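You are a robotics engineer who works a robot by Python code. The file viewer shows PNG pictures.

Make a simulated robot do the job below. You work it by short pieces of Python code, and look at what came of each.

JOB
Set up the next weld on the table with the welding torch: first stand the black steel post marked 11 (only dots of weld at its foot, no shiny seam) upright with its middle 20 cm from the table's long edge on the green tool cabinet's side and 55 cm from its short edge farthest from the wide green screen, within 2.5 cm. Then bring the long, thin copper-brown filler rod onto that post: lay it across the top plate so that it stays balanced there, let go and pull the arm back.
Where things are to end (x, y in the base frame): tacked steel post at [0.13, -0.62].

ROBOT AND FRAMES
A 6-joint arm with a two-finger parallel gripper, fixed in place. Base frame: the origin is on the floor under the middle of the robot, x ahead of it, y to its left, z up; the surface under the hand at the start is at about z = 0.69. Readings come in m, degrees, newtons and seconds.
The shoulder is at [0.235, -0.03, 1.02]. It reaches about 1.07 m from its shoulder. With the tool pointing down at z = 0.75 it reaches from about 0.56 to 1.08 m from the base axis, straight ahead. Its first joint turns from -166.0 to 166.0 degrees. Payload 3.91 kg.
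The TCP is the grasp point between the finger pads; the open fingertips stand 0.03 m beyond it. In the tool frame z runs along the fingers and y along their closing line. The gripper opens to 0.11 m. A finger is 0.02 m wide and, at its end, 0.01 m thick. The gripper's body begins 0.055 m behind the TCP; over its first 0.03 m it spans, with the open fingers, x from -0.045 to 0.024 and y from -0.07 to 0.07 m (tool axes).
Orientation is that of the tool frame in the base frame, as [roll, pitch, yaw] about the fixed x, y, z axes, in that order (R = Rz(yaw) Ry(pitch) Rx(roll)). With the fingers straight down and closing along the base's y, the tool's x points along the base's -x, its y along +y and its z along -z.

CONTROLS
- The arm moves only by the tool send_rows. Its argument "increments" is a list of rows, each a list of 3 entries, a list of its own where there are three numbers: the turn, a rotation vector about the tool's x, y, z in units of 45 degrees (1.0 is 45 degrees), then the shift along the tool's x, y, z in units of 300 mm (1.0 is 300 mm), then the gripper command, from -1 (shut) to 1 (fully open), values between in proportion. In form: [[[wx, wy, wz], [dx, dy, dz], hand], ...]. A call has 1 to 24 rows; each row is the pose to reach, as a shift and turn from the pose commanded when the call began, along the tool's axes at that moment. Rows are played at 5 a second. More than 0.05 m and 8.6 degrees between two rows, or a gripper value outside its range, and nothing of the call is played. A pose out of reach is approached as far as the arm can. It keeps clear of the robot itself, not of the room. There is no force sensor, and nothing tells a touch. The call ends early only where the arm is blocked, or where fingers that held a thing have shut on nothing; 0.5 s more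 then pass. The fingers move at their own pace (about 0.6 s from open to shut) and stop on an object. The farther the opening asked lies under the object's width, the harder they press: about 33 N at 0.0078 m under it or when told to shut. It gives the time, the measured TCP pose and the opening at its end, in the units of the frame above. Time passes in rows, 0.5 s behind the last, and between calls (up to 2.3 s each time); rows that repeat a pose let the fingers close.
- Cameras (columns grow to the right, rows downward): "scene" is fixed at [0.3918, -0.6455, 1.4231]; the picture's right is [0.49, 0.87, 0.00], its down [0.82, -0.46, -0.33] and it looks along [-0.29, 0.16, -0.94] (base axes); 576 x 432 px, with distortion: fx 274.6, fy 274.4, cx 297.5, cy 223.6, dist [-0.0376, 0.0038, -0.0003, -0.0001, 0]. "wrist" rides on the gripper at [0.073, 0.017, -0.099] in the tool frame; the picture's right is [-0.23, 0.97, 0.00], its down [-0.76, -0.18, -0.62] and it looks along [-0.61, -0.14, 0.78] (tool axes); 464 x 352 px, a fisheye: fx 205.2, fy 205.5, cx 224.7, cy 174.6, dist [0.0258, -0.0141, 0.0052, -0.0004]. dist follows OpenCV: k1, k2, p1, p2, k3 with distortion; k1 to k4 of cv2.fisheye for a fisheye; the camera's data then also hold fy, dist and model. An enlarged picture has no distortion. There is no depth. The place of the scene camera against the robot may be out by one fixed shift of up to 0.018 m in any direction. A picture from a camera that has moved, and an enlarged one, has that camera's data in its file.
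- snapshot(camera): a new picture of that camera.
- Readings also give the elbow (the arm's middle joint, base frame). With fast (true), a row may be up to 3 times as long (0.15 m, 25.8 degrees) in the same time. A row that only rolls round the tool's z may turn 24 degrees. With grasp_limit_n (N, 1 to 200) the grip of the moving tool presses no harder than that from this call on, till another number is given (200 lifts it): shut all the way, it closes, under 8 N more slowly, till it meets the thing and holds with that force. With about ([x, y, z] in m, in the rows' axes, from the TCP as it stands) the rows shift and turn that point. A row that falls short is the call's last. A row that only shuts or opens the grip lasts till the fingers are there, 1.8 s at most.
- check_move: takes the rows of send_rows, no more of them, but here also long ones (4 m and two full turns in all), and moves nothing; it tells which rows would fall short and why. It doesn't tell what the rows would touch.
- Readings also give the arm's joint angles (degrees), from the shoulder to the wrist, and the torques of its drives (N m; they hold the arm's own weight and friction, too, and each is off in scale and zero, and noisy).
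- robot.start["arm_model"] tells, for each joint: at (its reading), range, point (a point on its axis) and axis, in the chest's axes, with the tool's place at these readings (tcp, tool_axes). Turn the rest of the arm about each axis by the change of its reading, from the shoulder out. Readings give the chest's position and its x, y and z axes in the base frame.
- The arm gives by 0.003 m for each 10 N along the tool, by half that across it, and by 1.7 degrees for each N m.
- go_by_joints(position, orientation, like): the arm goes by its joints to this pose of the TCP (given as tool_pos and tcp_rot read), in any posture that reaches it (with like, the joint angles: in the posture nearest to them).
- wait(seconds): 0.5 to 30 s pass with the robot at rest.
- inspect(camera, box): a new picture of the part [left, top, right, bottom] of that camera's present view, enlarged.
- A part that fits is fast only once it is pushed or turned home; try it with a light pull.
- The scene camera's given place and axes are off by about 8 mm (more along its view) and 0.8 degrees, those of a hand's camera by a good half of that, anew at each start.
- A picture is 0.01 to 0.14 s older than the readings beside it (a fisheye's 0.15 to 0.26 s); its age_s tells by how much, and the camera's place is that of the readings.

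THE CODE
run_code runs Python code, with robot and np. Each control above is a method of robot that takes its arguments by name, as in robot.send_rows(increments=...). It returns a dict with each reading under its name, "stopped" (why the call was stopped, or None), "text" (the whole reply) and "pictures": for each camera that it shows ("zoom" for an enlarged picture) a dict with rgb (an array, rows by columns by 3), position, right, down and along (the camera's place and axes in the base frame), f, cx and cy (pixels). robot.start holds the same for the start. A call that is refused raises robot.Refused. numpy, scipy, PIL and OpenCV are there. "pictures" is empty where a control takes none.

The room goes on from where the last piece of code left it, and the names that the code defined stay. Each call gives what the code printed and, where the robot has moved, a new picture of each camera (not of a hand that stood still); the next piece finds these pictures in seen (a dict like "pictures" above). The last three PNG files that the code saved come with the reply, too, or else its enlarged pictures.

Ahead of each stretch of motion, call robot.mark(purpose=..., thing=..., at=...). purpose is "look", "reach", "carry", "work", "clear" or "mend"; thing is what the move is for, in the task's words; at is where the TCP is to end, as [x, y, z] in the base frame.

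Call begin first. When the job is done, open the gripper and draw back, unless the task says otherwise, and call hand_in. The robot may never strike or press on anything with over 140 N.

Request:
begin()

```text
The code runs in /workdir/runs/start0.
time: 0.0
tool_pos: [0.3476, -0.528, 1.0971]
tcp_rot: [-179.9, -0.1, 179.9]
opening: 0.1099
joint angles: [77.3, 8.0, 0.0, 106.0, -0.1, 65.9, -77.3]
joint torques: [-1.04, -18.25, 1.55, -13.06, -0.1, 0.1, 0.04]
elbow: [0.2604, -0.1289, 1.442]
chest position: [0.2348, 0.001, 1.0201]
chest axes: [[1.0, 0.0004, -0.0001], [-0.0004, 1.0, 0.0001], [0.0001, -0.0001, 1.0]]
at 0 s; pictures: scene, wrist
```

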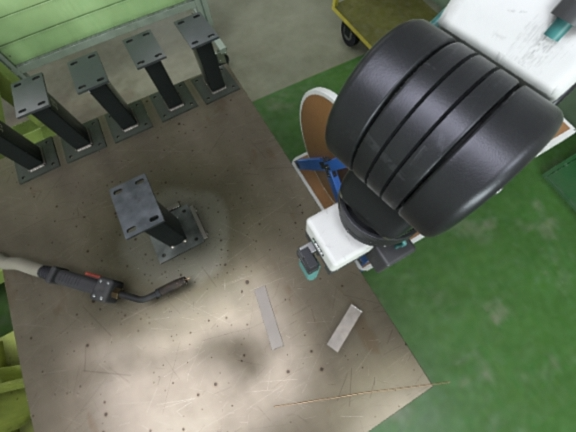

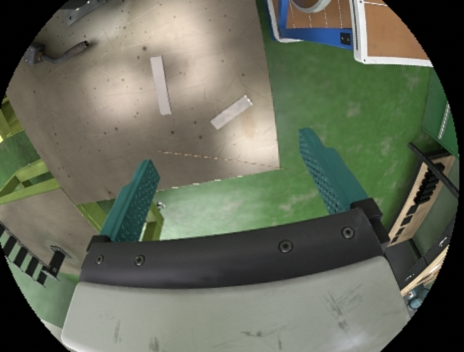

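```python
import numpy as np, cv2, json
from PIL import Image
print(robot.start.keys())
print(robot.start['arm_model'])
for k,v in robot.start['pictures'].items():
    print(k,{a:b for a,b in v.items() if a!='rgb'})
def save(p,name,s=1):
    im=Image.fromarray(p['rgb'] if isinstance(p,dict) else p)
    if s!=1: im=im.resize((int(im.width*s),int(im.height*s)),Image.LANCZOS)
    im.save(name)
r=robot.inspect(camera='scene',box=[0,0,256,192])
z1=r['pictures']['zoom']
print({a:b for a,b in z1.items() if a!='rgb'},z1['rgb'].shape)
r=robot.inspect(camera='scene',box=[90,160,250,280])
z2=r['pictures']['zoom']
save(z1,'a.png');save(z2,'b.png');save(robot.start['pictures']['scene'],'c.png',2)
```

```text
dict_keys(['stopped', 'text', 'time', 'tool_pos', 'tcp_rot', 'opening', 'joint angles', 'joint torques', 'elbow', 'chest position', 'chest axes', 'pictures', 'arm_model'])
{'at': [77.34, 8.03, 0.0, 106.01, -0.07, 65.93, -77.33], 'range': [[-164.0, 164.0], [-84.0, 118.0], [0.0, 0.0], [2.0, 147.0], [-164.0, 164.0], [-115.0, 115.0], [-172.0, 172.0]], 'point': [[-0.0001, -0.0299, -0.1499], [-0.0001, -0.0299, 0.0001], [0.0039, -0.0475, 0.1278], [0.022, -0.1284, 0.4201], [0.0533, -0.2675, 0.4019], [0.1118, -0.5281, 0.2828], [0.1117, -0.5281, 0.2128]], 'axis': [[0.0001, -0.0001, -1.0], [0.9757, 0.2192, 0.0001], [0.0, 0.0, 0.0], [0.9757, 0.2192, 0.0001], [0.2002, -0.8911, -0.4072], [0.9756, 0.2197, -0.0011], [-0.001, -0.0009, -1.0]], 'slides': [False, False, False, False, False, False, False], 'tcp': [0.1116, -0.5283, 0.0778], 'tool_axes': [[-1.0, -0.0003, 0.001], [-0.0003, 1.0, -0.0009], [-0.001, -0.0009, -1.0]]}
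scene {'position': array([ 0.3918, -0.6455,  1.4231]), 'right': array([0.4869, 0.8734, 0.    ]), 'down': array([ 0.825 , -0.4599, -0.3283]), 'along': array([-0.2868,  0.1599, -0.9446]), 'f': 274.6, 'cx': 297.5, 'cy': 223.6, 'fy': 274.4, 'dist': array([-0.0376,  0.0038, -0.0003, -0.0001,  0.    ]), 'model': 'radial', 'age_s': 0.066}
wrist {'position': array([ 0.2745, -0.5101,  1.195 ]), 'right': array([ 2.255e-01,  9.743e-01, -4.000e-04]), 'down': array([ 0.762 , -0.1761,  0.6232]), 'along': array([ 0.607 , -0.1408, -0.782 ]), 'f': 205.2, 'cx': 224.7, 'cy': 174.6, 'fy': 205.5, 'dist': array([ 0.0258, -0.0141,  0.0052, -0.0004]), 'model': 'fisheye', 'age_s': 0.189}
{'position': array([ 0.3918, -0.6455,  1.4231]), 'right': array([0.4869, 0.8734, 0.    ]), 'down': array([ 0.825 , -0.4599, -0.3283]), 'along': array([-0.2868,  0.1599, -0.9446]), 'f': 574.6, 'cx': 662.9, 'cy': 499.8, 'age_s': 0.066} (435, 576, 3)
at 0 s; pictures: a.png, b.png, c.png
```

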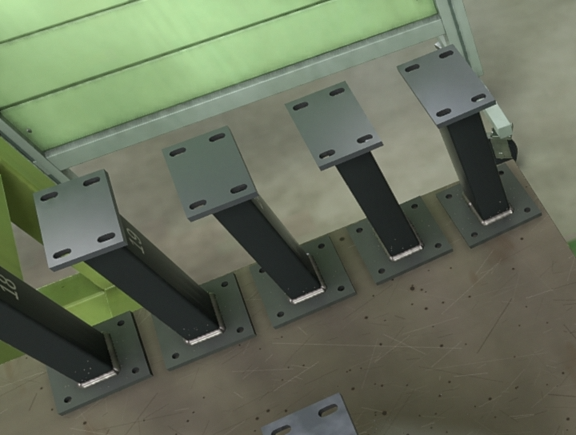

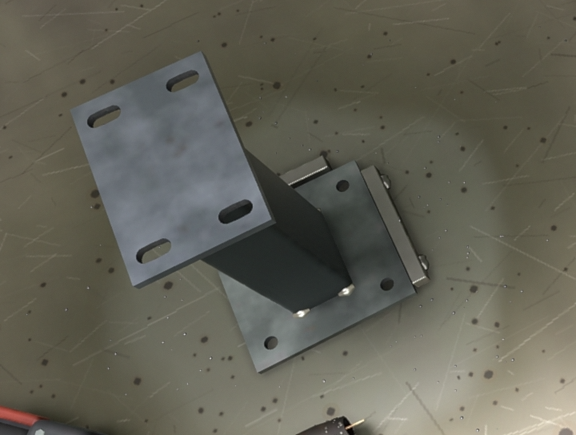

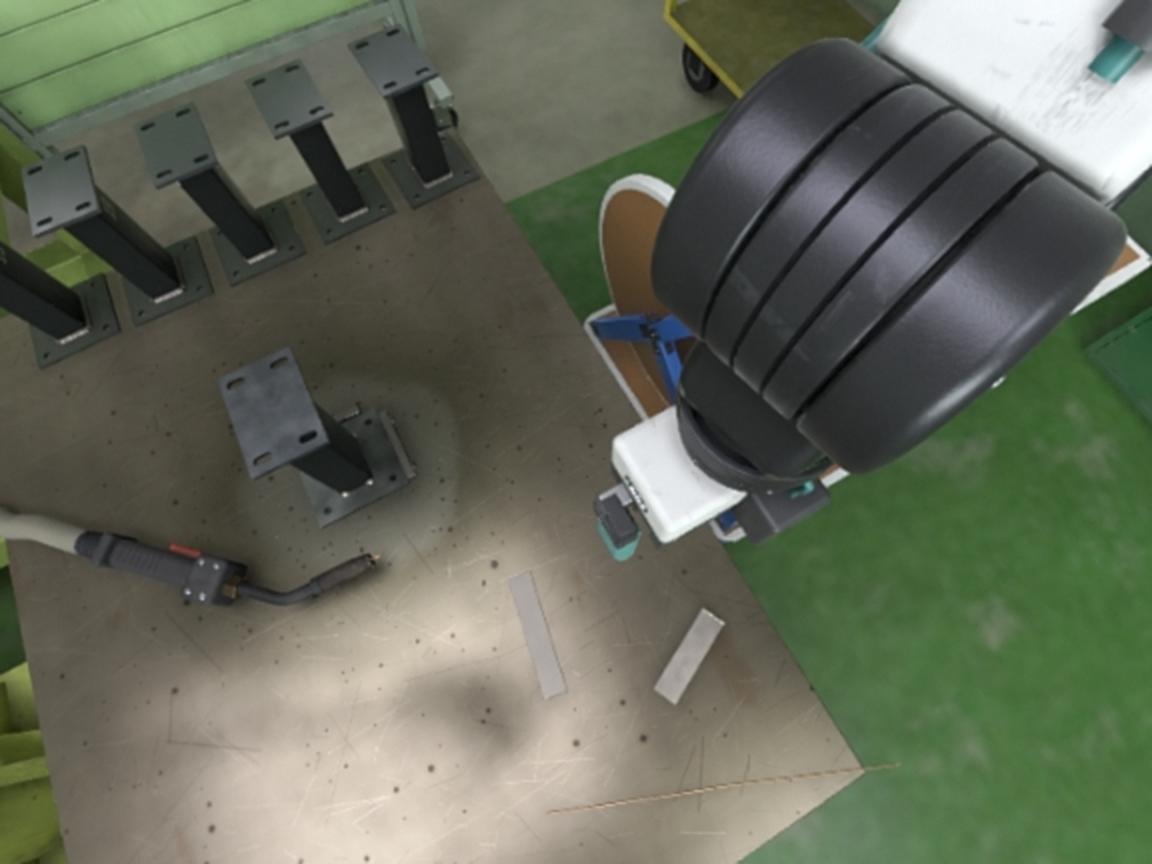

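```python
from scipy.spatial.transform import Rotation as Rot
def ray(p,u,v):
    fy=p.get('fy',p['f'])
    K=np.array([[p['f'],0,p['cx']],[0,fy,p['cy']],[0,0,1]])
    pt=np.array([[[u,v]]],float)
    m=p.get('model')
    if m=='fisheye': q=cv2.fisheye.undistortPoints(pt,K,np.array(p['dist']))[0,0]
    elif m=='radial': q=cv2.undistortPoints(pt,K,np.array(p['dist']))[0,0]
    else: q=[(u-p['cx'])/p['f'],(v-p['cy'])/fy]
    d=q[0]*p['right']+q[1]*p['down']+p['along']
    return np.array(p['position']),d/np.linalg.norm(d)
def onz(p,u,v,z):
    o,d=ray(p,u,v); return o+d*(z-o[2])/d[2]
def proj(p,X):
    X=np.atleast_2d(np.array(X,float))-p['position']
    c=np.stack([X@p['right'],X@p['down'],X@p['along']],1)
    fy=p.get('fy',p['f'])
    K=np.array([[p['f'],0,p['cx']],[0,fy,p['cy']],[0,0,1]])
    m=p.get('model')
    if m=='fisheye': return cv2.fisheye.projectPoints(c[None],np.zeros(3),np.zeros(3),K,np.array(p['dist']))[0][0]
    return cv2.projectPoints(c,np.zeros(3),np.zeros(3),K,np.array(p['dist']) if m=='radial' else None)[0][:,0]
def tri(*obs):
    A=np.zeros((3,3));b=np.zeros(3);rs=[]
    for p,u,v in obs:
        o,d=ray(p,u,v);M=np.eye(3)-np.outer(d,d);A+=M;b+=M@o;rs.append((o,M))
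    X=np.linalg.solve(A,b)
    return X,[round(float(np.linalg.norm(M@(X-o))),4) for o,M in rs]
np.set_printoptions(precision=4,suppress=True)
S0=robot.start['pictures']['scene'];W0=robot.start['pictures']['wrist']
for n,(u,v) in dict(corner=(432,385),e1=(370,430),e2=(253,101),c2=(228,68),e3=(5,283),e4=(33,430),rod0=(274,406),rod1=(450,382.5)).items():
    print(n,onz(S0,u,v,0.69))
print('corner',tri((S0,432,385),(W0,280,168)))
for u,v in [(259,373),(415,293),(356,161)]: print('base',onz(z2,u,v,0.698))
for z in (0.88,0.9,0.92,0.94):
    print(z,[onz(z2,u,v,z) for u,v in [(70,108),(202,52),(273,220),(135,286)]])
z3=robot.inspect(camera='scene',box=[260,330,460,432])['pictures']['zoom']
z4=robot.inspect(camera='wrist',box=[140,80,320,215])['pictures']['zoom']
save(z3,'a.png',2);save(z4,'b.png',2);save(W0,'c.png',2.5)
```

```text
corner [ 0.6829 -0.4396  0.69  ]
e1 [ 0.6861 -0.62    0.69  ]
e2 [-0.2872 -0.4391  0.69  ]
c2 [-0.4676 -0.4513  0.69  ]
e3 [-0.0697 -1.304   0.69  ]
e4 [ 0.315  -1.3102  0.69  ]
rod0 [ 0.5356 -0.7883  0.69  ]
rod1 [ 0.7007 -0.3984  0.69  ]
corner (array([ 0.6934, -0.428 ,  0.6692]), [0.0058, 0.0058])
base [ 0.0932 -0.8995  0.698 ]
base [ 0.0925 -0.7714  0.698 ]
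base [-0.035  -0.7701  0.698 ]
0.88 [array([-0.049, -0.882,  0.88 ]), array([-0.047 , -0.7968,  0.88  ]), array([ 0.0839, -0.7967,  0.88  ]), array([ 0.0837, -0.8817,  0.88  ])]
0.9 [array([-0.0328, -0.8732,  0.9   ]), array([-0.0308, -0.7912,  0.9   ]), array([ 0.0953, -0.7911,  0.9   ]), array([ 0.095, -0.873,  0.9  ])]
0.92 [array([-0.0165, -0.8645,  0.92  ]), array([-0.0147, -0.7856,  0.92  ]), array([ 0.1066, -0.7856,  0.92  ]), array([ 0.1064, -0.8643,  0.92  ])]
0.94 [array([-0.0003, -0.8558,  0.94  ]), array([ 0.0015, -0.78  ,  0.94  ]), array([ 0.1179, -0.78  ,  0.94  ]), array([ 0.1177, -0.8556,  0.94  ])]
at 0 s; pictures: a.png, b.png, c.png
```

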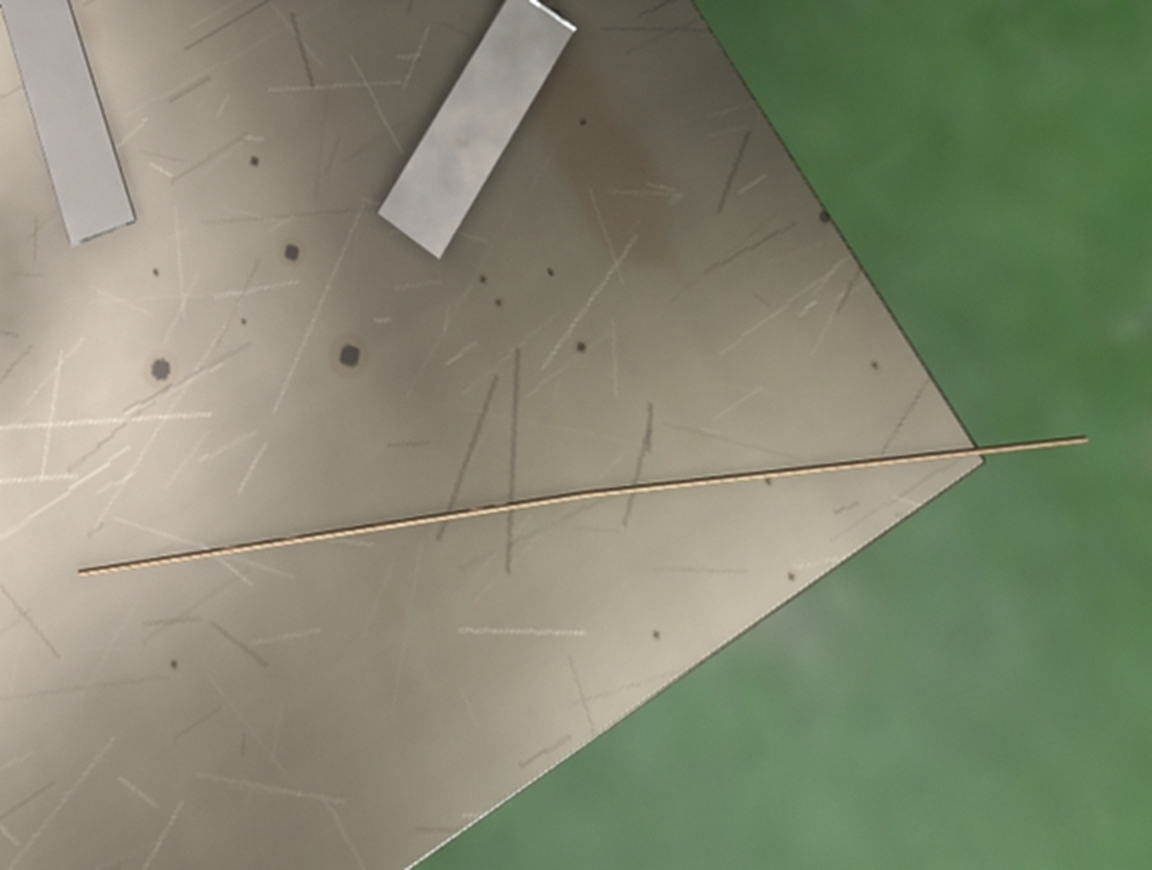

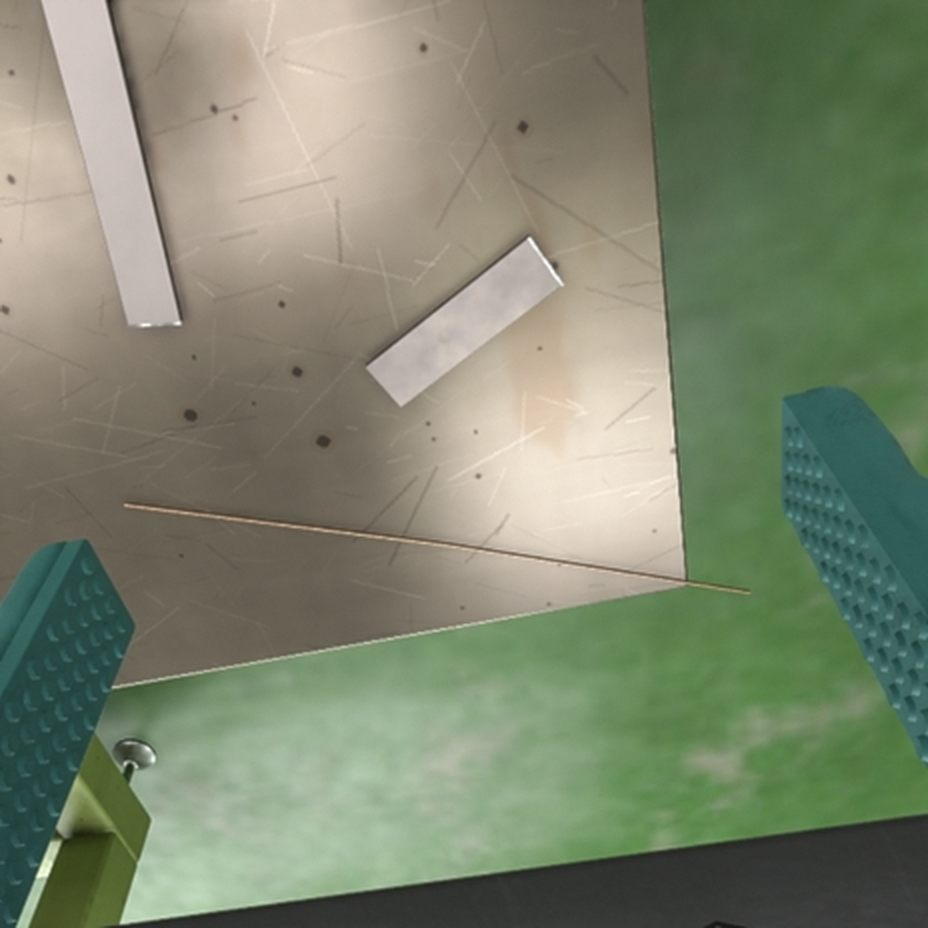

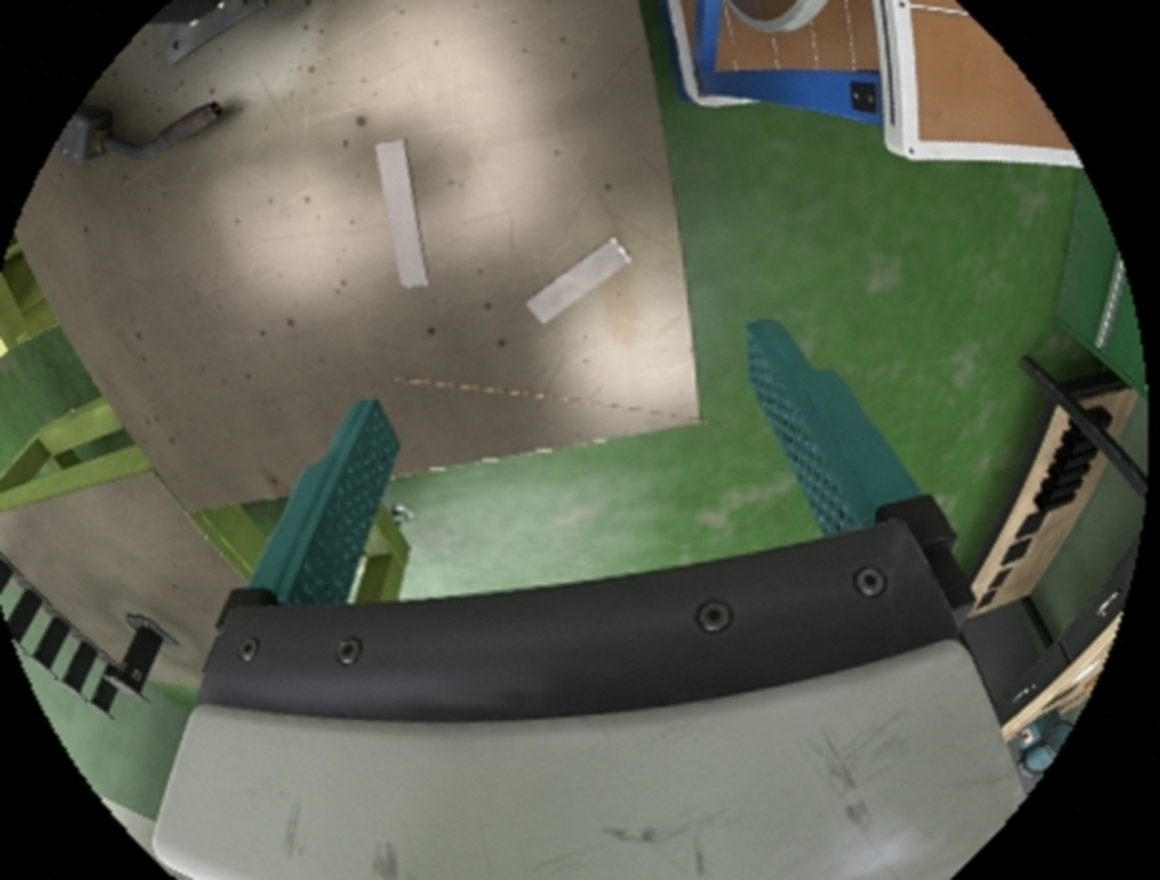

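```python
z5=robot.inspect(camera='scene',box=[130,190,226,270])['pictures']['zoom']
z6=robot.inspect(camera='wrist',box=[20,0,130,80])['pictures']['zoom']
z7=robot.inspect(camera='wrist',box=[0,210,90,300])['pictures']['zoom']
save(z5,'a.png',2);save(z6,'b.png',2);save(z7,'c.png',2)
def h(p,u,v,s=2): return (p,(u+.5)/s-.5,(v+.5)/s-.5)
pairs=[((349,355),(323,441)),((161,369),(190,415)),((291,252),(297,371)),((254,161),(282,304)),((581,347),(478,476)),((583,122),(540,348)),((875,365),(654,531)),((656,634),(462,608)),((174,664),(181,555)),((985,461),(687,584)),((79,572),(125,505)),((1087,439),(750,592))]
for a,b in pairs:
    print(tri(h(z3,*a),h(z4,*b)),onz(*h(z3,*a),0.69),onz(*h(z4,*b),0.69))
```

```text
(array([ 0.5295, -0.6471,  0.666 ]), [0.0061, 0.0061]) [ 0.5215 -0.6517  0.69  ] [ 0.5218 -0.6365  0.69  ]
(array([ 0.4944, -0.7233,  0.6637]), [0.0055, 0.0055]) [ 0.4871 -0.7244  0.69  ] [ 0.4872 -0.7091  0.69  ]
(array([ 0.4817, -0.649 ,  0.6629]), [0.006, 0.006]) [ 0.4748 -0.6532  0.69  ] [ 0.475  -0.6377  0.69  ]
(array([ 0.4407, -0.6449,  0.6611]), [0.006, 0.006]) [ 0.4349 -0.6492  0.69  ] [ 0.4356 -0.6334  0.69  ]
(array([ 0.5754, -0.5557,  0.6695]), [0.0062, 0.0062]) [ 0.5672 -0.5634  0.69  ] [ 0.5672 -0.549   0.69  ]
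(array([ 0.4985, -0.5031,  0.6691]), [0.0064, 0.0064]) [ 0.4925 -0.5126  0.69  ] [ 0.493  -0.4981  0.69  ]
(array([ 0.6414, -0.4481,  0.6748]), [0.0058, 0.0058]) [ 0.634  -0.4577  0.69  ] [ 0.6337 -0.4446  0.69  ]
(array([ 0.6792, -0.5881,  0.6713]), [0.0059, 0.0059]) [ 0.669  -0.5946  0.69  ] [ 0.6684 -0.5806  0.69  ]
(array([ 0.5931, -0.7705,  0.6651]), [0.0056, 0.0056]) [ 0.5828 -0.7704  0.69  ] [ 0.5818 -0.7544  0.69  ]
(array([ 0.6954, -0.4281,  0.6704]), [0.0056, 0.0056]) [ 0.6853 -0.4393  0.69  ] [ 0.6826 -0.426   0.69  ]
(array([ 0.5441, -0.7894,  0.6685]), [0.0057, 0.0057]) [ 0.5359 -0.7892  0.69  ] [ 0.537  -0.7741  0.69  ]
(array([ 0.7071, -0.3865,  0.6773]), [0.0057, 0.0057]) [ 0.6998 -0.3967  0.69  ] [ 0.6993 -0.3841  0.69  ]
at 0 s; pictures: a.png, b.png, c.png
```

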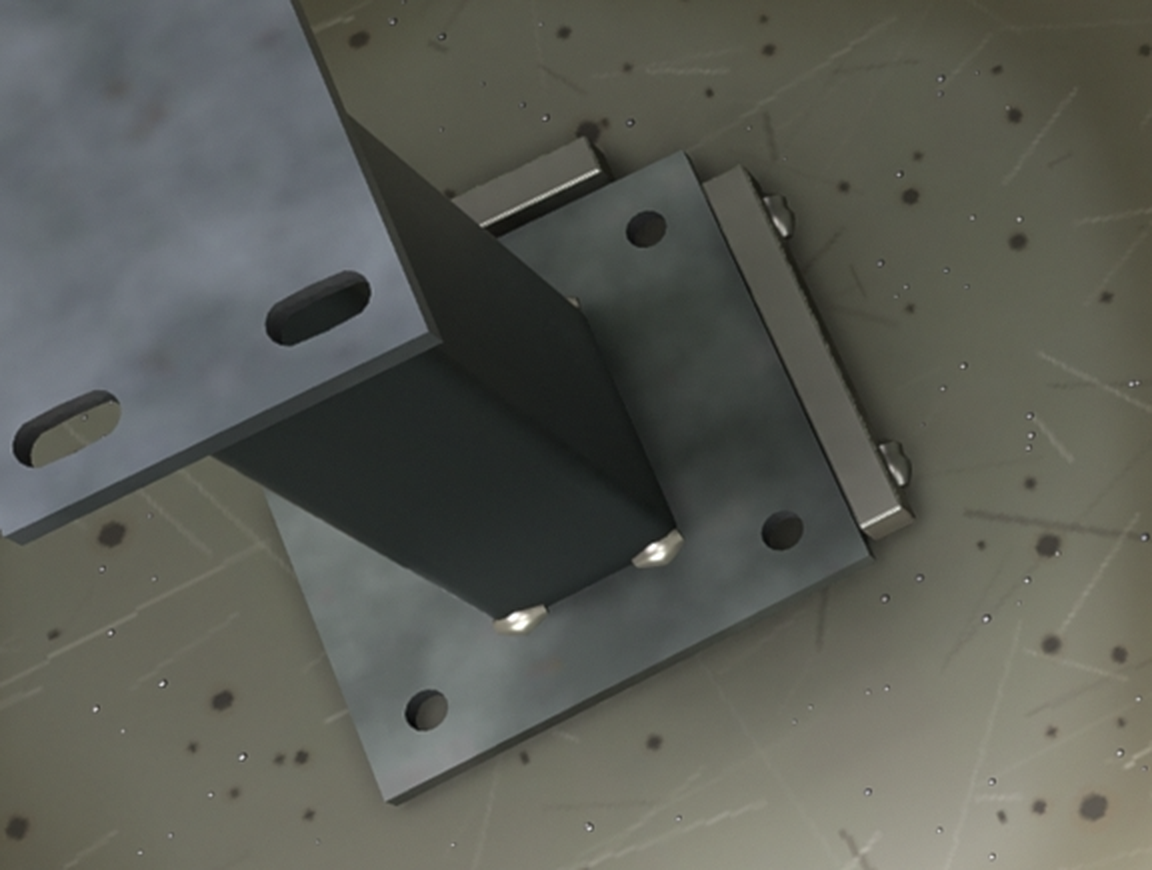

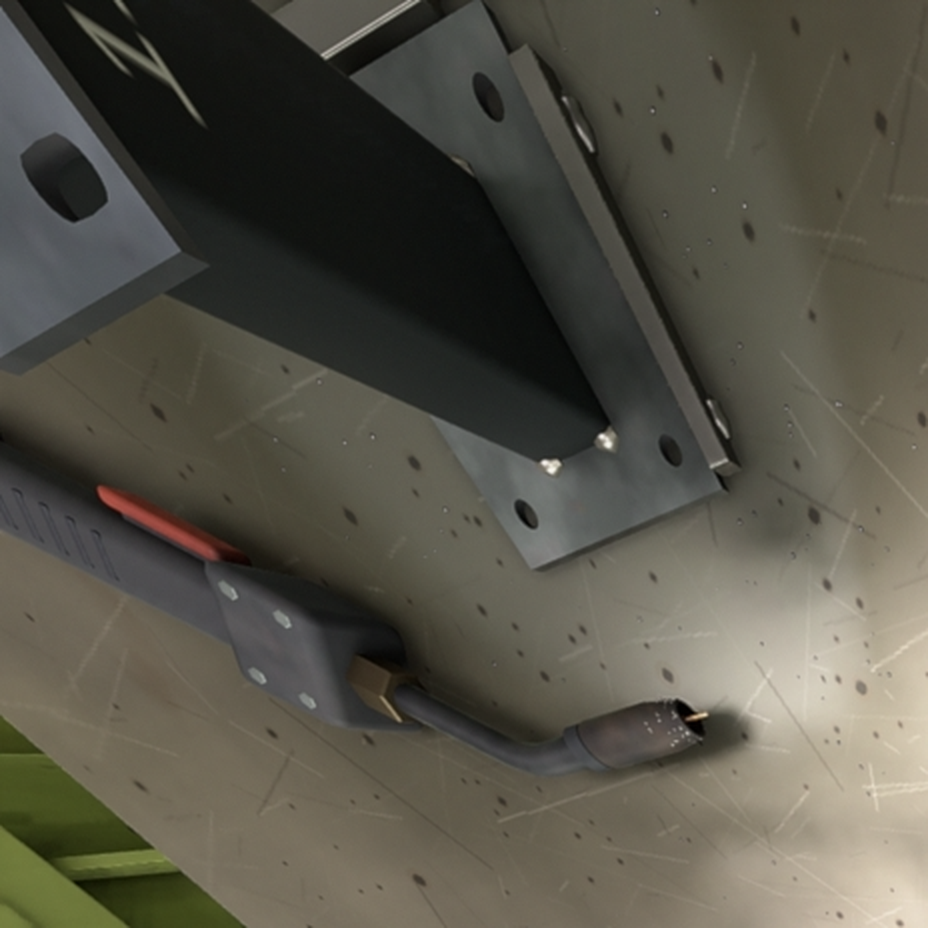

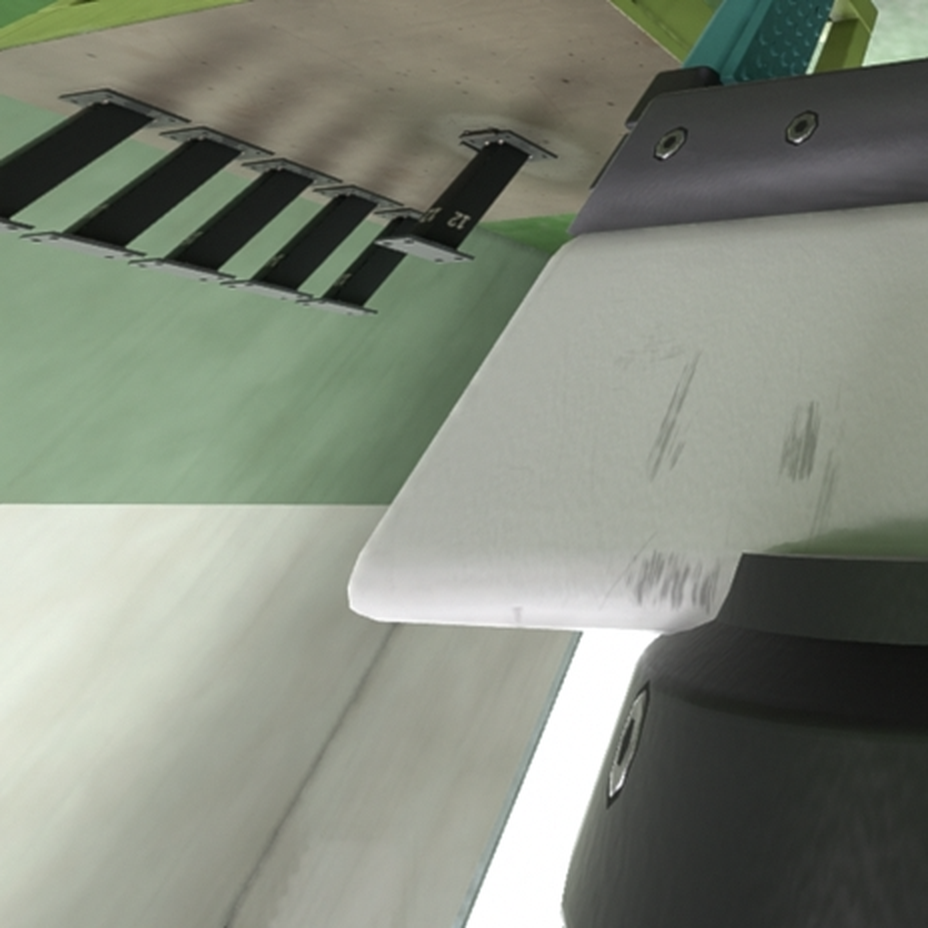

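```python
z8=robot.inspect(camera='wrist',box=[10,0,90,30])['pictures']['zoom']
save(z8,'a.png',2)
print(z8['rgb'].shape)
for a,b in [((426,709),(526,514)),((782,530),(670,450)),((646,229),(488,96)),((387,800),(532,568)),((868,554),(722,487)),((684,151),(481,1))]:
    print(onz(*h(z5,*a),0.697),onz(*h(z6,*b),0.697))
z5s=dict(z5);z5s['position']=z5['position']+[0,0.015,0]
print(tri(h(z5s,431,335),h(z6,183,251)),tri(h(z5s,318,308),h(z6,63,177)))
print([onz(*h(z5,*a),0.697) for a in [(500,625),(680,540),(580,303)]])
```

```text
(464, 464, 3)
[ 0.0745 -0.884   0.697 ] [ 0.0753 -0.8672  0.697 ]
[ 0.0745 -0.7882  0.697 ] [ 0.0751 -0.7716  0.697 ]
[-0.0206 -0.7881  0.697 ] [-0.0204 -0.7713  0.697 ]
[ 0.0916 -0.9005  0.697 ] [ 0.092  -0.8832  0.697 ]
[ 0.0911 -0.7714  0.697 ] [ 0.0918 -0.7542  0.697 ]
[-0.0367 -0.7709  0.697 ] [-0.0363 -0.7545  0.697 ]
(array([ 0.0893, -0.78  ,  0.8878]), [0.0009, 0.0009]) (array([ 0.074 , -0.7969,  0.8886]), [0.0011, 0.0011])
[array([ 0.063 , -0.8601,  0.697 ]), array([ 0.0642, -0.812 ,  0.697 ]), array([-0.0093, -0.811 ,  0.697 ])]
at 0 s; pictures: a.png
```

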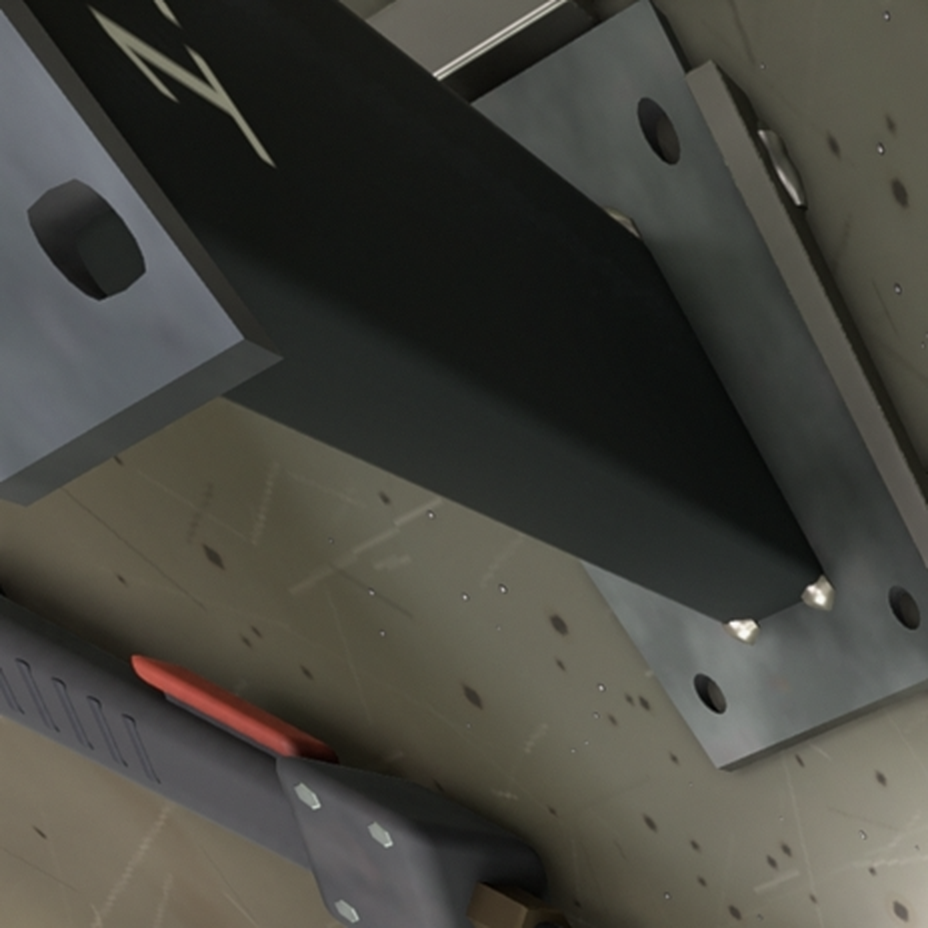

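```python
def Rof(rpy): return Rot.from_euler('xyz',rpy,degrees=True)
cmd={'p':np.array(robot.start['tool_pos'],float),'R':Rof(robot.start['tcp_rot']),'g':1.0}
def down(yaw=0): return Rot.from_euler('z',yaw,degrees=True)*Rof([180,0,180])
def G(w): return float(np.clip(w/0.055-1,-1,1))
def mkrows(poses):
    Ri=cmd['R'].inv()
    return [[list(map(float,(Ri*R).as_rotvec(degrees=True)/45)),list(map(float,Ri.apply(np.array(p)-cmd['p'])/0.3)),float(g)] for p,R,g in poses]
def send(poses,**k):
    r=robot.send_rows(increments=mkrows(poses),**k)
    cmd['p'],cmd['R'],cmd['g']=np.array(poses[-1][0],float),poses[-1][1],poses[-1][2]
    print(r['text']); return r
def bez(P,n=400):
    P=np.array(P,float);t=np.linspace(0,1,n)[:,None,None];Q=np.repeat(P[None],n,0)
    while Q.shape[1]>1: Q=Q[:,:-1]*(1-t)+Q[:,1:]*t
    return Q[:,0]
def path(ctrl,n,R=None,g=None,rs=(0,1),gs=(0,1)):
    C=bez([cmd['p']]+list(ctrl));L=np.r_[0,np.cumsum(np.linalg.norm(np.diff(C,axis=0),axis=1))]
    R=cmd['R'] if R is None else R; g=cmd['g'] if g is None else g
    rv=(cmd['R'].inv()*R).as_rotvec();out=[]
    sm=lambda t:0.5-0.5*np.cos(np.pi*np.clip(t,0,1))
    for i in range(1,n+1):
        t=i/n;s=sm(t)
        p=np.array([np.interp(s*L[-1],L,C[:,k]) for k in range(3)])
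        out.append((p,cmd['R']*Rot.from_rotvec(rv*sm((t-rs[0])/(rs[1]-rs[0]))),cmd['g']+(g-cmd['g'])*np.clip((t-gs[0])/(gs[1]-gs[0]),0,1)))
    return out
P=path([[0.07,-0.78,1.05],[0.0275,-0.819,0.965]],16,R=down(0))
print(robot.check_move(increments=mkrows(P))['text'])
robot.mark(purpose='reach',thing='black steel post marked 11',at=[0.0275,-0.819,0.885])
r=send(P)
```

```text
every row is in reach
time: 3.6
tool_pos: [0.0277, -0.8203, 0.9648]
tcp_rot: [-179.9, 0.0, 179.9]
opening: 0.1099
joint angles: [104.7, 58.2, 0.0, 42.8, 0.0, 79.0, -104.8]
joint torques: [-1.26, -38.4, 1.25, -13.64, -0.22, 0.02, 0.06]
elbow: [0.1371, -0.4055, 1.2113]
joints allow a turn about the tool's z of: [270.0, -60.0]
chest position: [0.2348, 0.0008, 1.0201]
chest axes: [[1.0, 0.0, -0.0001], [0.0, 1.0, 0.0002], [0.0001, -0.0002, 1.0]]
at 4 s; pictures: scene, wrist
```

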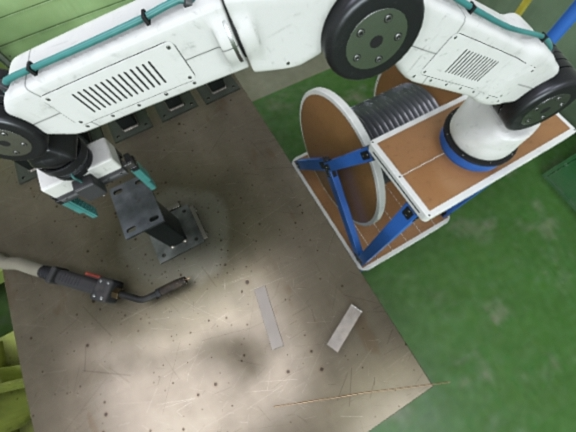

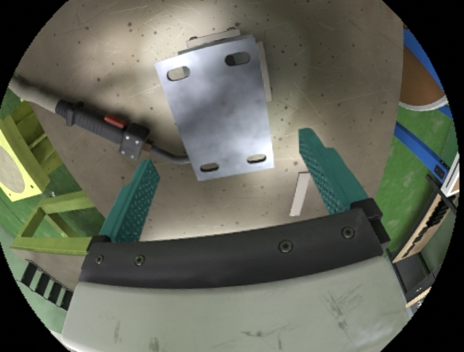

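```python
r1=r
W1=robot.snapshot(camera='wrist')['pictures']['wrist']
w1=robot.inspect(camera='wrist',box=[130,20,320,200])['pictures']['zoom']
s1=robot.inspect(camera='scene',box=[45,140,189,248])['pictures']['zoom']
print({a:b for a,b in w1.items() if a!='rgb'})
save(w1,'a.png',2);save(s1,'b.png',2);save(W1,'c.png',2.5)
```

```text
{'position': array([-0.0463, -0.8034,  1.0631]), 'right': array([0.2252, 0.9743, 0.0003]), 'down': array([ 0.7627, -0.1765,  0.6222]), 'along': array([ 0.6064, -0.1399, -0.7828]), 'f': 372.3, 'cx': 231.0, 'cy': 395.6, 'age_s': 0.19}
at 4 s; pictures: a.png, b.png, c.png
```

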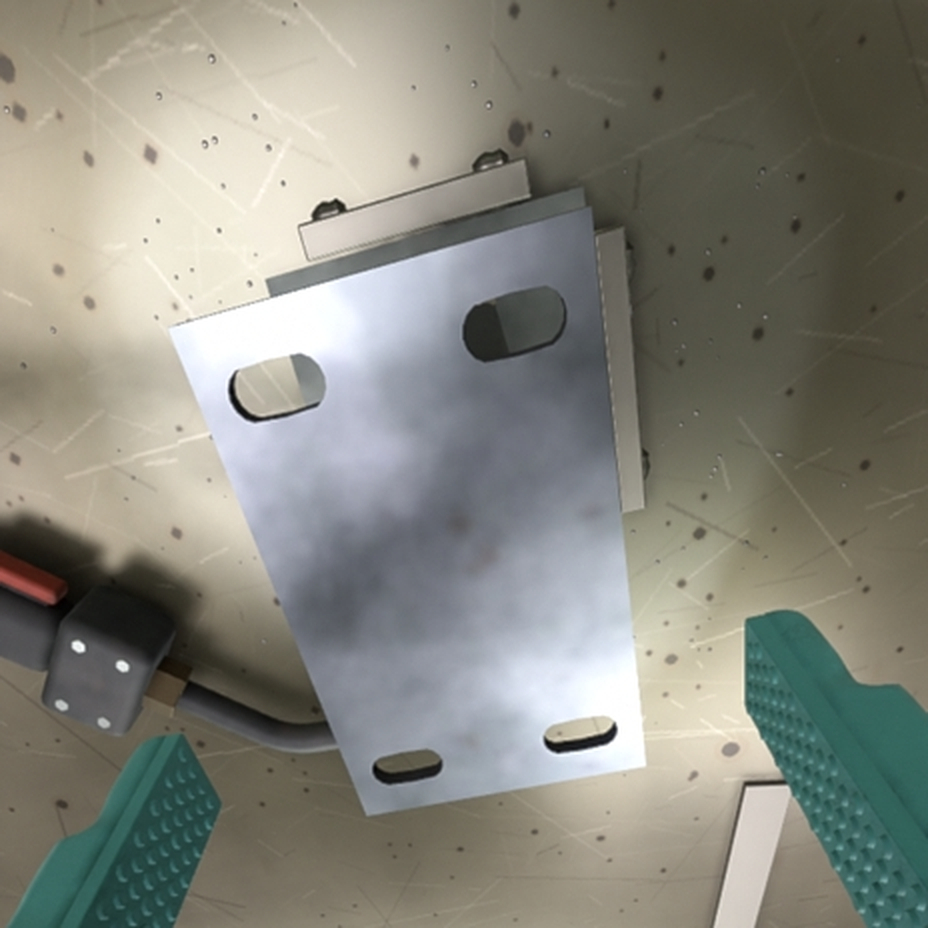

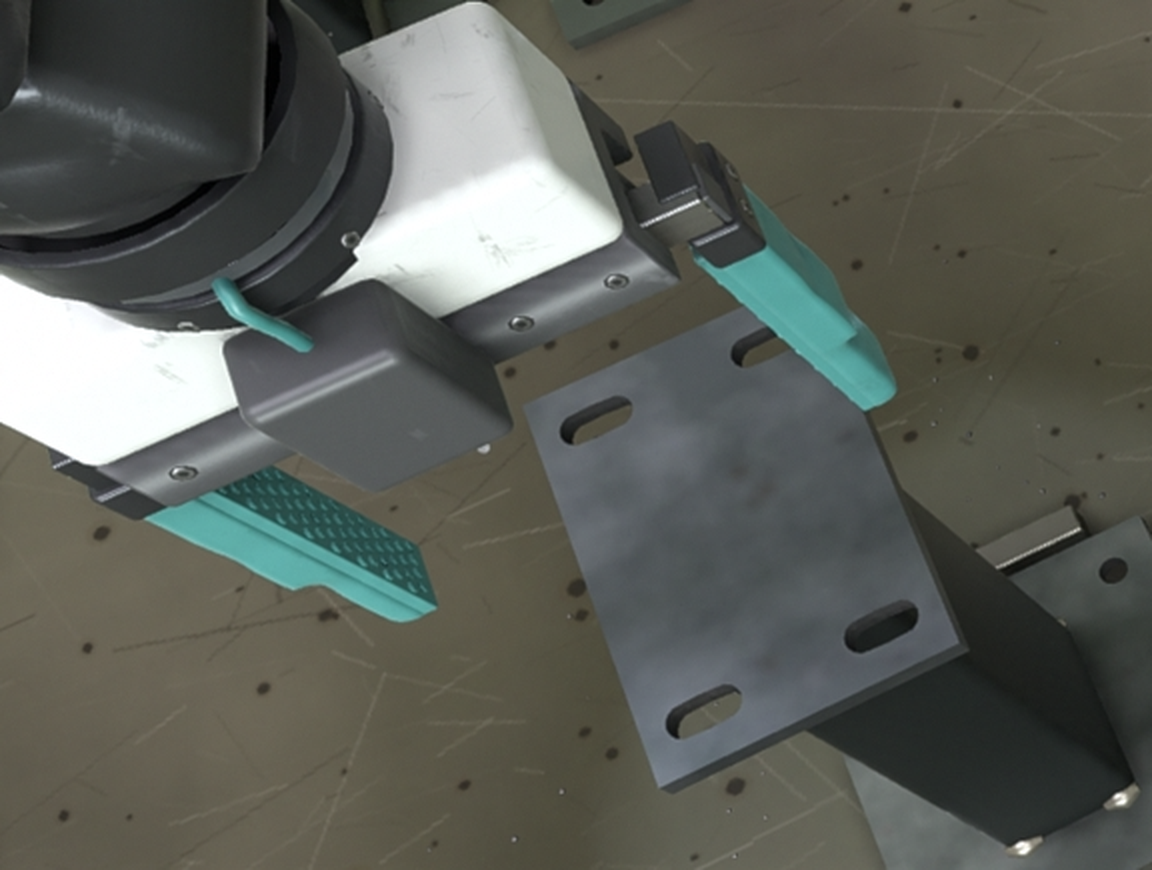

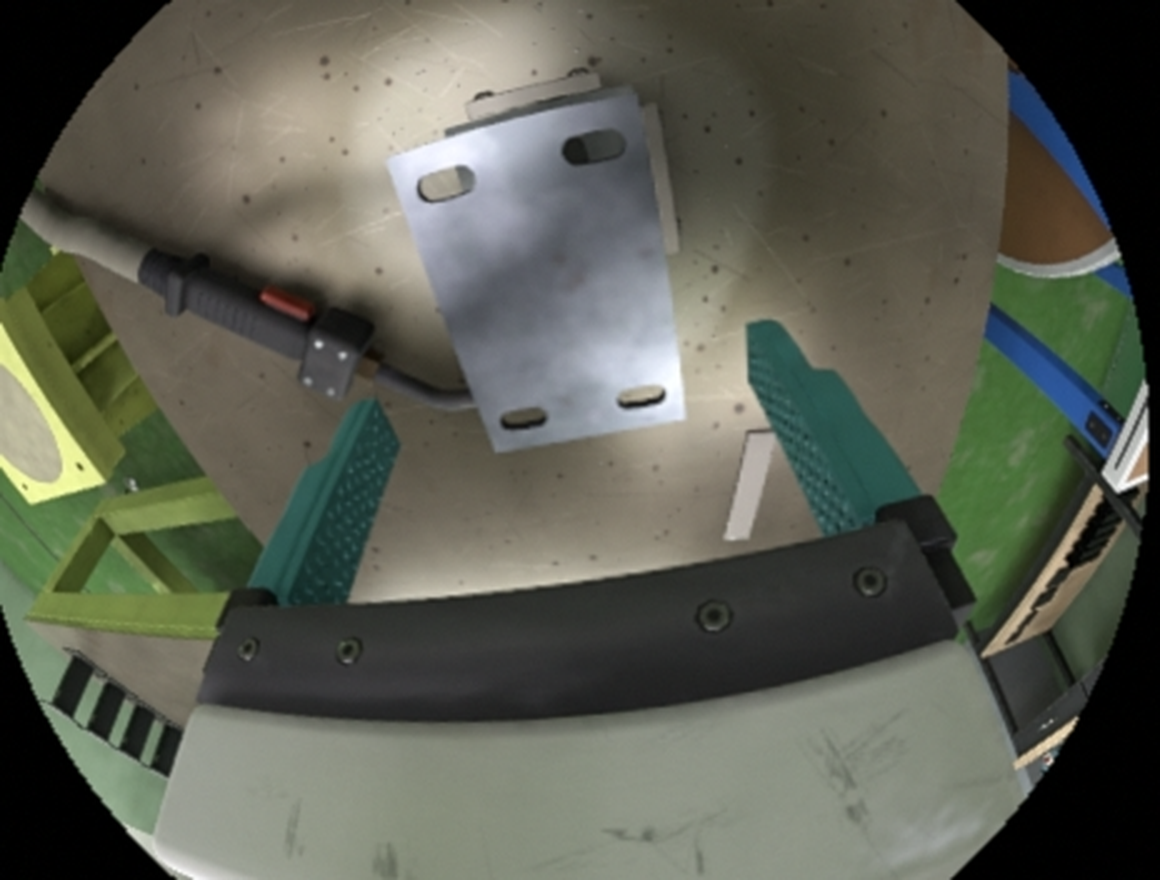

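```python
from scipy.optimize import least_squares
def pose(r): return (np.array(r['tool_pos'],float),Rof(r['tcp_rot']))
T0=pose(robot.start);T1=pose(r1)
for p in (z4,z6,z8,W0): p['T']=T0
for p in (w1,W1): p['T']=T1
def corr(p,c):
    q=dict(p)
    if 'T' in p:
        R=p['T'][1]; dR=Rot.from_rotvec(R.apply(c[9:12])); q['position']=p['position']+R.apply(c[6:9])
    else:
        dR=Rot.from_rotvec(c[3:6]); q['position']=p['position']+c[0:3]
    for k in('right','down','along'): q[k]=dR.apply(np.array(p[k]))
    return q
pts={}
for i,(a,b) in enumerate(pairs[:10]): pts['t%d'%i]=('table',[h(z3,*a),h(z4,*b)])
pts['u0']=('table',[h(z5,588,130),h(w1,517,132)])
pts['u1']=('table',[h(z5,910,196),h(w1,709,273),h(z6,667,142)])
pts['u2']=('table',[h(z5,1018,241),h(w1,758,333),h(z6,748,230)])
pts['u3']=('table',[h(z5,1015,115),h(w1,795,226),h(z6,717,70)])
pts['u4']=('table',[h(z5,1048,545),h(w1,699,533),h(z6,814,515)])
pts['u5']=('table',[h(z5,844,187),h(w1,671,250),h(z6,618,107)])
pts['b_mp']=('free',[h(z5,684,151),h(w1,583,187),h(z6,481,1)])
pts['b_pp']=('free',[h(z5,868,554),h(z6,722,487)])
pts['b_pm']=('free',[h(z5,387,800),h(z6,532,568)])
pts['p_pp']=('top',[h(z5,431,335),h(z6,183,251),h(w1,646,766),h(s1,961,643)])
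pts['p_pm']=('top',[h(w1,367,815),h(s1,658,786)])
pts['p_mm']=('top',[h(w1,168,327),h(s1,524,404)])
pts['p_mp']=('top',[h(w1,591,207),(z2,202,52)])
# finger tip corners (tool frame), zf unknown
fing=[(h(w1,746,619),T1,(1,1),0.055),(h(w1,745,703),T1,(-1,1),0.055),(h(w1,184,735),T1,(1,-1),0.055),(h(w1,222,803),T1,(-1,-1),0.055),
      (h(s1,437,607),T1,(-1,-1),0.055),(h(s1,418,547),T1,(1,-1),0.055),(h(s1,866,411),T1,(-1,1),0.055)]
def solve(verbose=True):
    names=list(pts)
    x0=np.r_[np.zeros(12),0.69,0.893,0.03,0.008,np.concatenate([onz(*pts[n][1][0],{'table':.69,'top':.893}.get(pts[n][0],.697)) for n in names])]
    def res(x):
        c=x[:12];out=list(c/np.r_[[.01]*3,[.012]*3,[.003]*3,[.006]*3])+[(x[12]-.69)/.005,(x[14]-.03)/.002,(x[15]-.009)/.003]
        cache={}
        def e(p,u,v,X):
            if id(p) not in cache: cache[id(p)]=corr(p,c)
            return list((proj(cache[id(p)],X)[0]-[u,v])/p['f']/0.002)
        for i,n in enumerate(names):
            X=x[16+3*i:19+3*i];k,obs=pts[n]
            if k=='table': out.append((X[2]-x[12])/.0002)
            if k=='top': out.append((X[2]-x[13])/.0002)
            for o in obs: out+=e(*o,X)
        for o,T,(sx,sy),hw in fing: out+=e(*o,T[0]+T[1].apply([sx*x[15],sy*hw,x[14]]))
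        return np.array(out)
    s=least_squares(res,x0,x_scale=0.01,loss='soft_l1')
    sd=np.sqrt(np.diag(np.linalg.inv(s.jac.T@s.jac)))
    print('cal',s.x[:12],'\nzt,ztop,zf,xf',s.x[12:16],sd[12:16],'rms',np.sqrt(np.mean(s.fun**2)),np.abs(s.fun).max())
    return s.x[:12],s.x[12:16],{n:s.x[16+3*i:19+3*i] for i,n in enumerate(names)}
cal,zz,X=solve()
for n in X:
    if n[0] in 'bp' or n=='t9': print(n,X[n])
print(np.mean([X[n] for n in X if n[0]=='p'],0),(X['b_mp']+X['b_pm'])/2)
```

```text
cal [ 0.0011  0.0171 -0.0048 -0.001   0.0109  0.0018  0.0038  0.0015  0.0015
  0.0011  0.0068 -0.0022] 
zt,ztop,zf,xf [0.6874 0.888  0.0286 0.0092] [0.0022 0.0021 0.002  0.0003] rms 0.4686471437421497 2.0522156485380822
t9 [ 0.6754 -0.4243  0.6874]
b_mp [-0.046  -0.7564  0.6931]
b_pp [ 0.0831 -0.7563  0.6915]
b_pm [ 0.0841 -0.8857  0.6929]
p_pp [ 0.0851 -0.7788  0.888 ]
p_pm [ 0.0846 -0.8629  0.8881]
p_mm [-0.0451 -0.8635  0.8881]
p_mp [-0.045  -0.7793  0.888 ]
[ 0.0199 -0.8211  0.888 ] [ 0.0191 -0.8211  0.693 ]
at 4 s; pictures: none, as the robot has not moved
```

```python
robot.mark(purpose='reach',thing='black steel post marked 11',at=[0.020,-0.821,0.880])
P=path([[0.020,-0.8205,0.93],[0.020,-0.8205,0.880]],6)
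P+=[(P[-1][0],P[-1][1],-1)]
r2=send(P)
w2=robot.inspect(camera='wrist',box=[60,20,380,300])['pictures']['zoom'];w2['T']=pose(r2)
s2=robot.inspect(camera='scene',box=[65,160,225,280])['pictures']['zoom']
save(w2,'a.png',2);save(s2,'b.png',2)
```

```text
time: 6.2
tool_pos: [0.0189, -0.8202, 0.8797]
tcp_rot: [-179.8, -0.1, 179.9]
opening: 0.0839
joint angles: [105.3, 62.0, 0.0, 46.9, -0.1, 71.0, -105.3]
joint torques: [-0.92, -39.34, 1.23, -12.93, 0.34, -1.28, -0.13]
elbow: [0.1275, -0.4178, 1.1872]
joints allow a turn about the tool's z of: [270.0, -60.0]
chest position: [0.2348, 0.0009, 1.0201]
chest axes: [[1.0, 0.0, -0.0001], [0.0, 1.0, 0.0001], [0.0001, -0.0001, 1.0]]
at 6 s; pictures: scene, wrist, a.png, b.png
```

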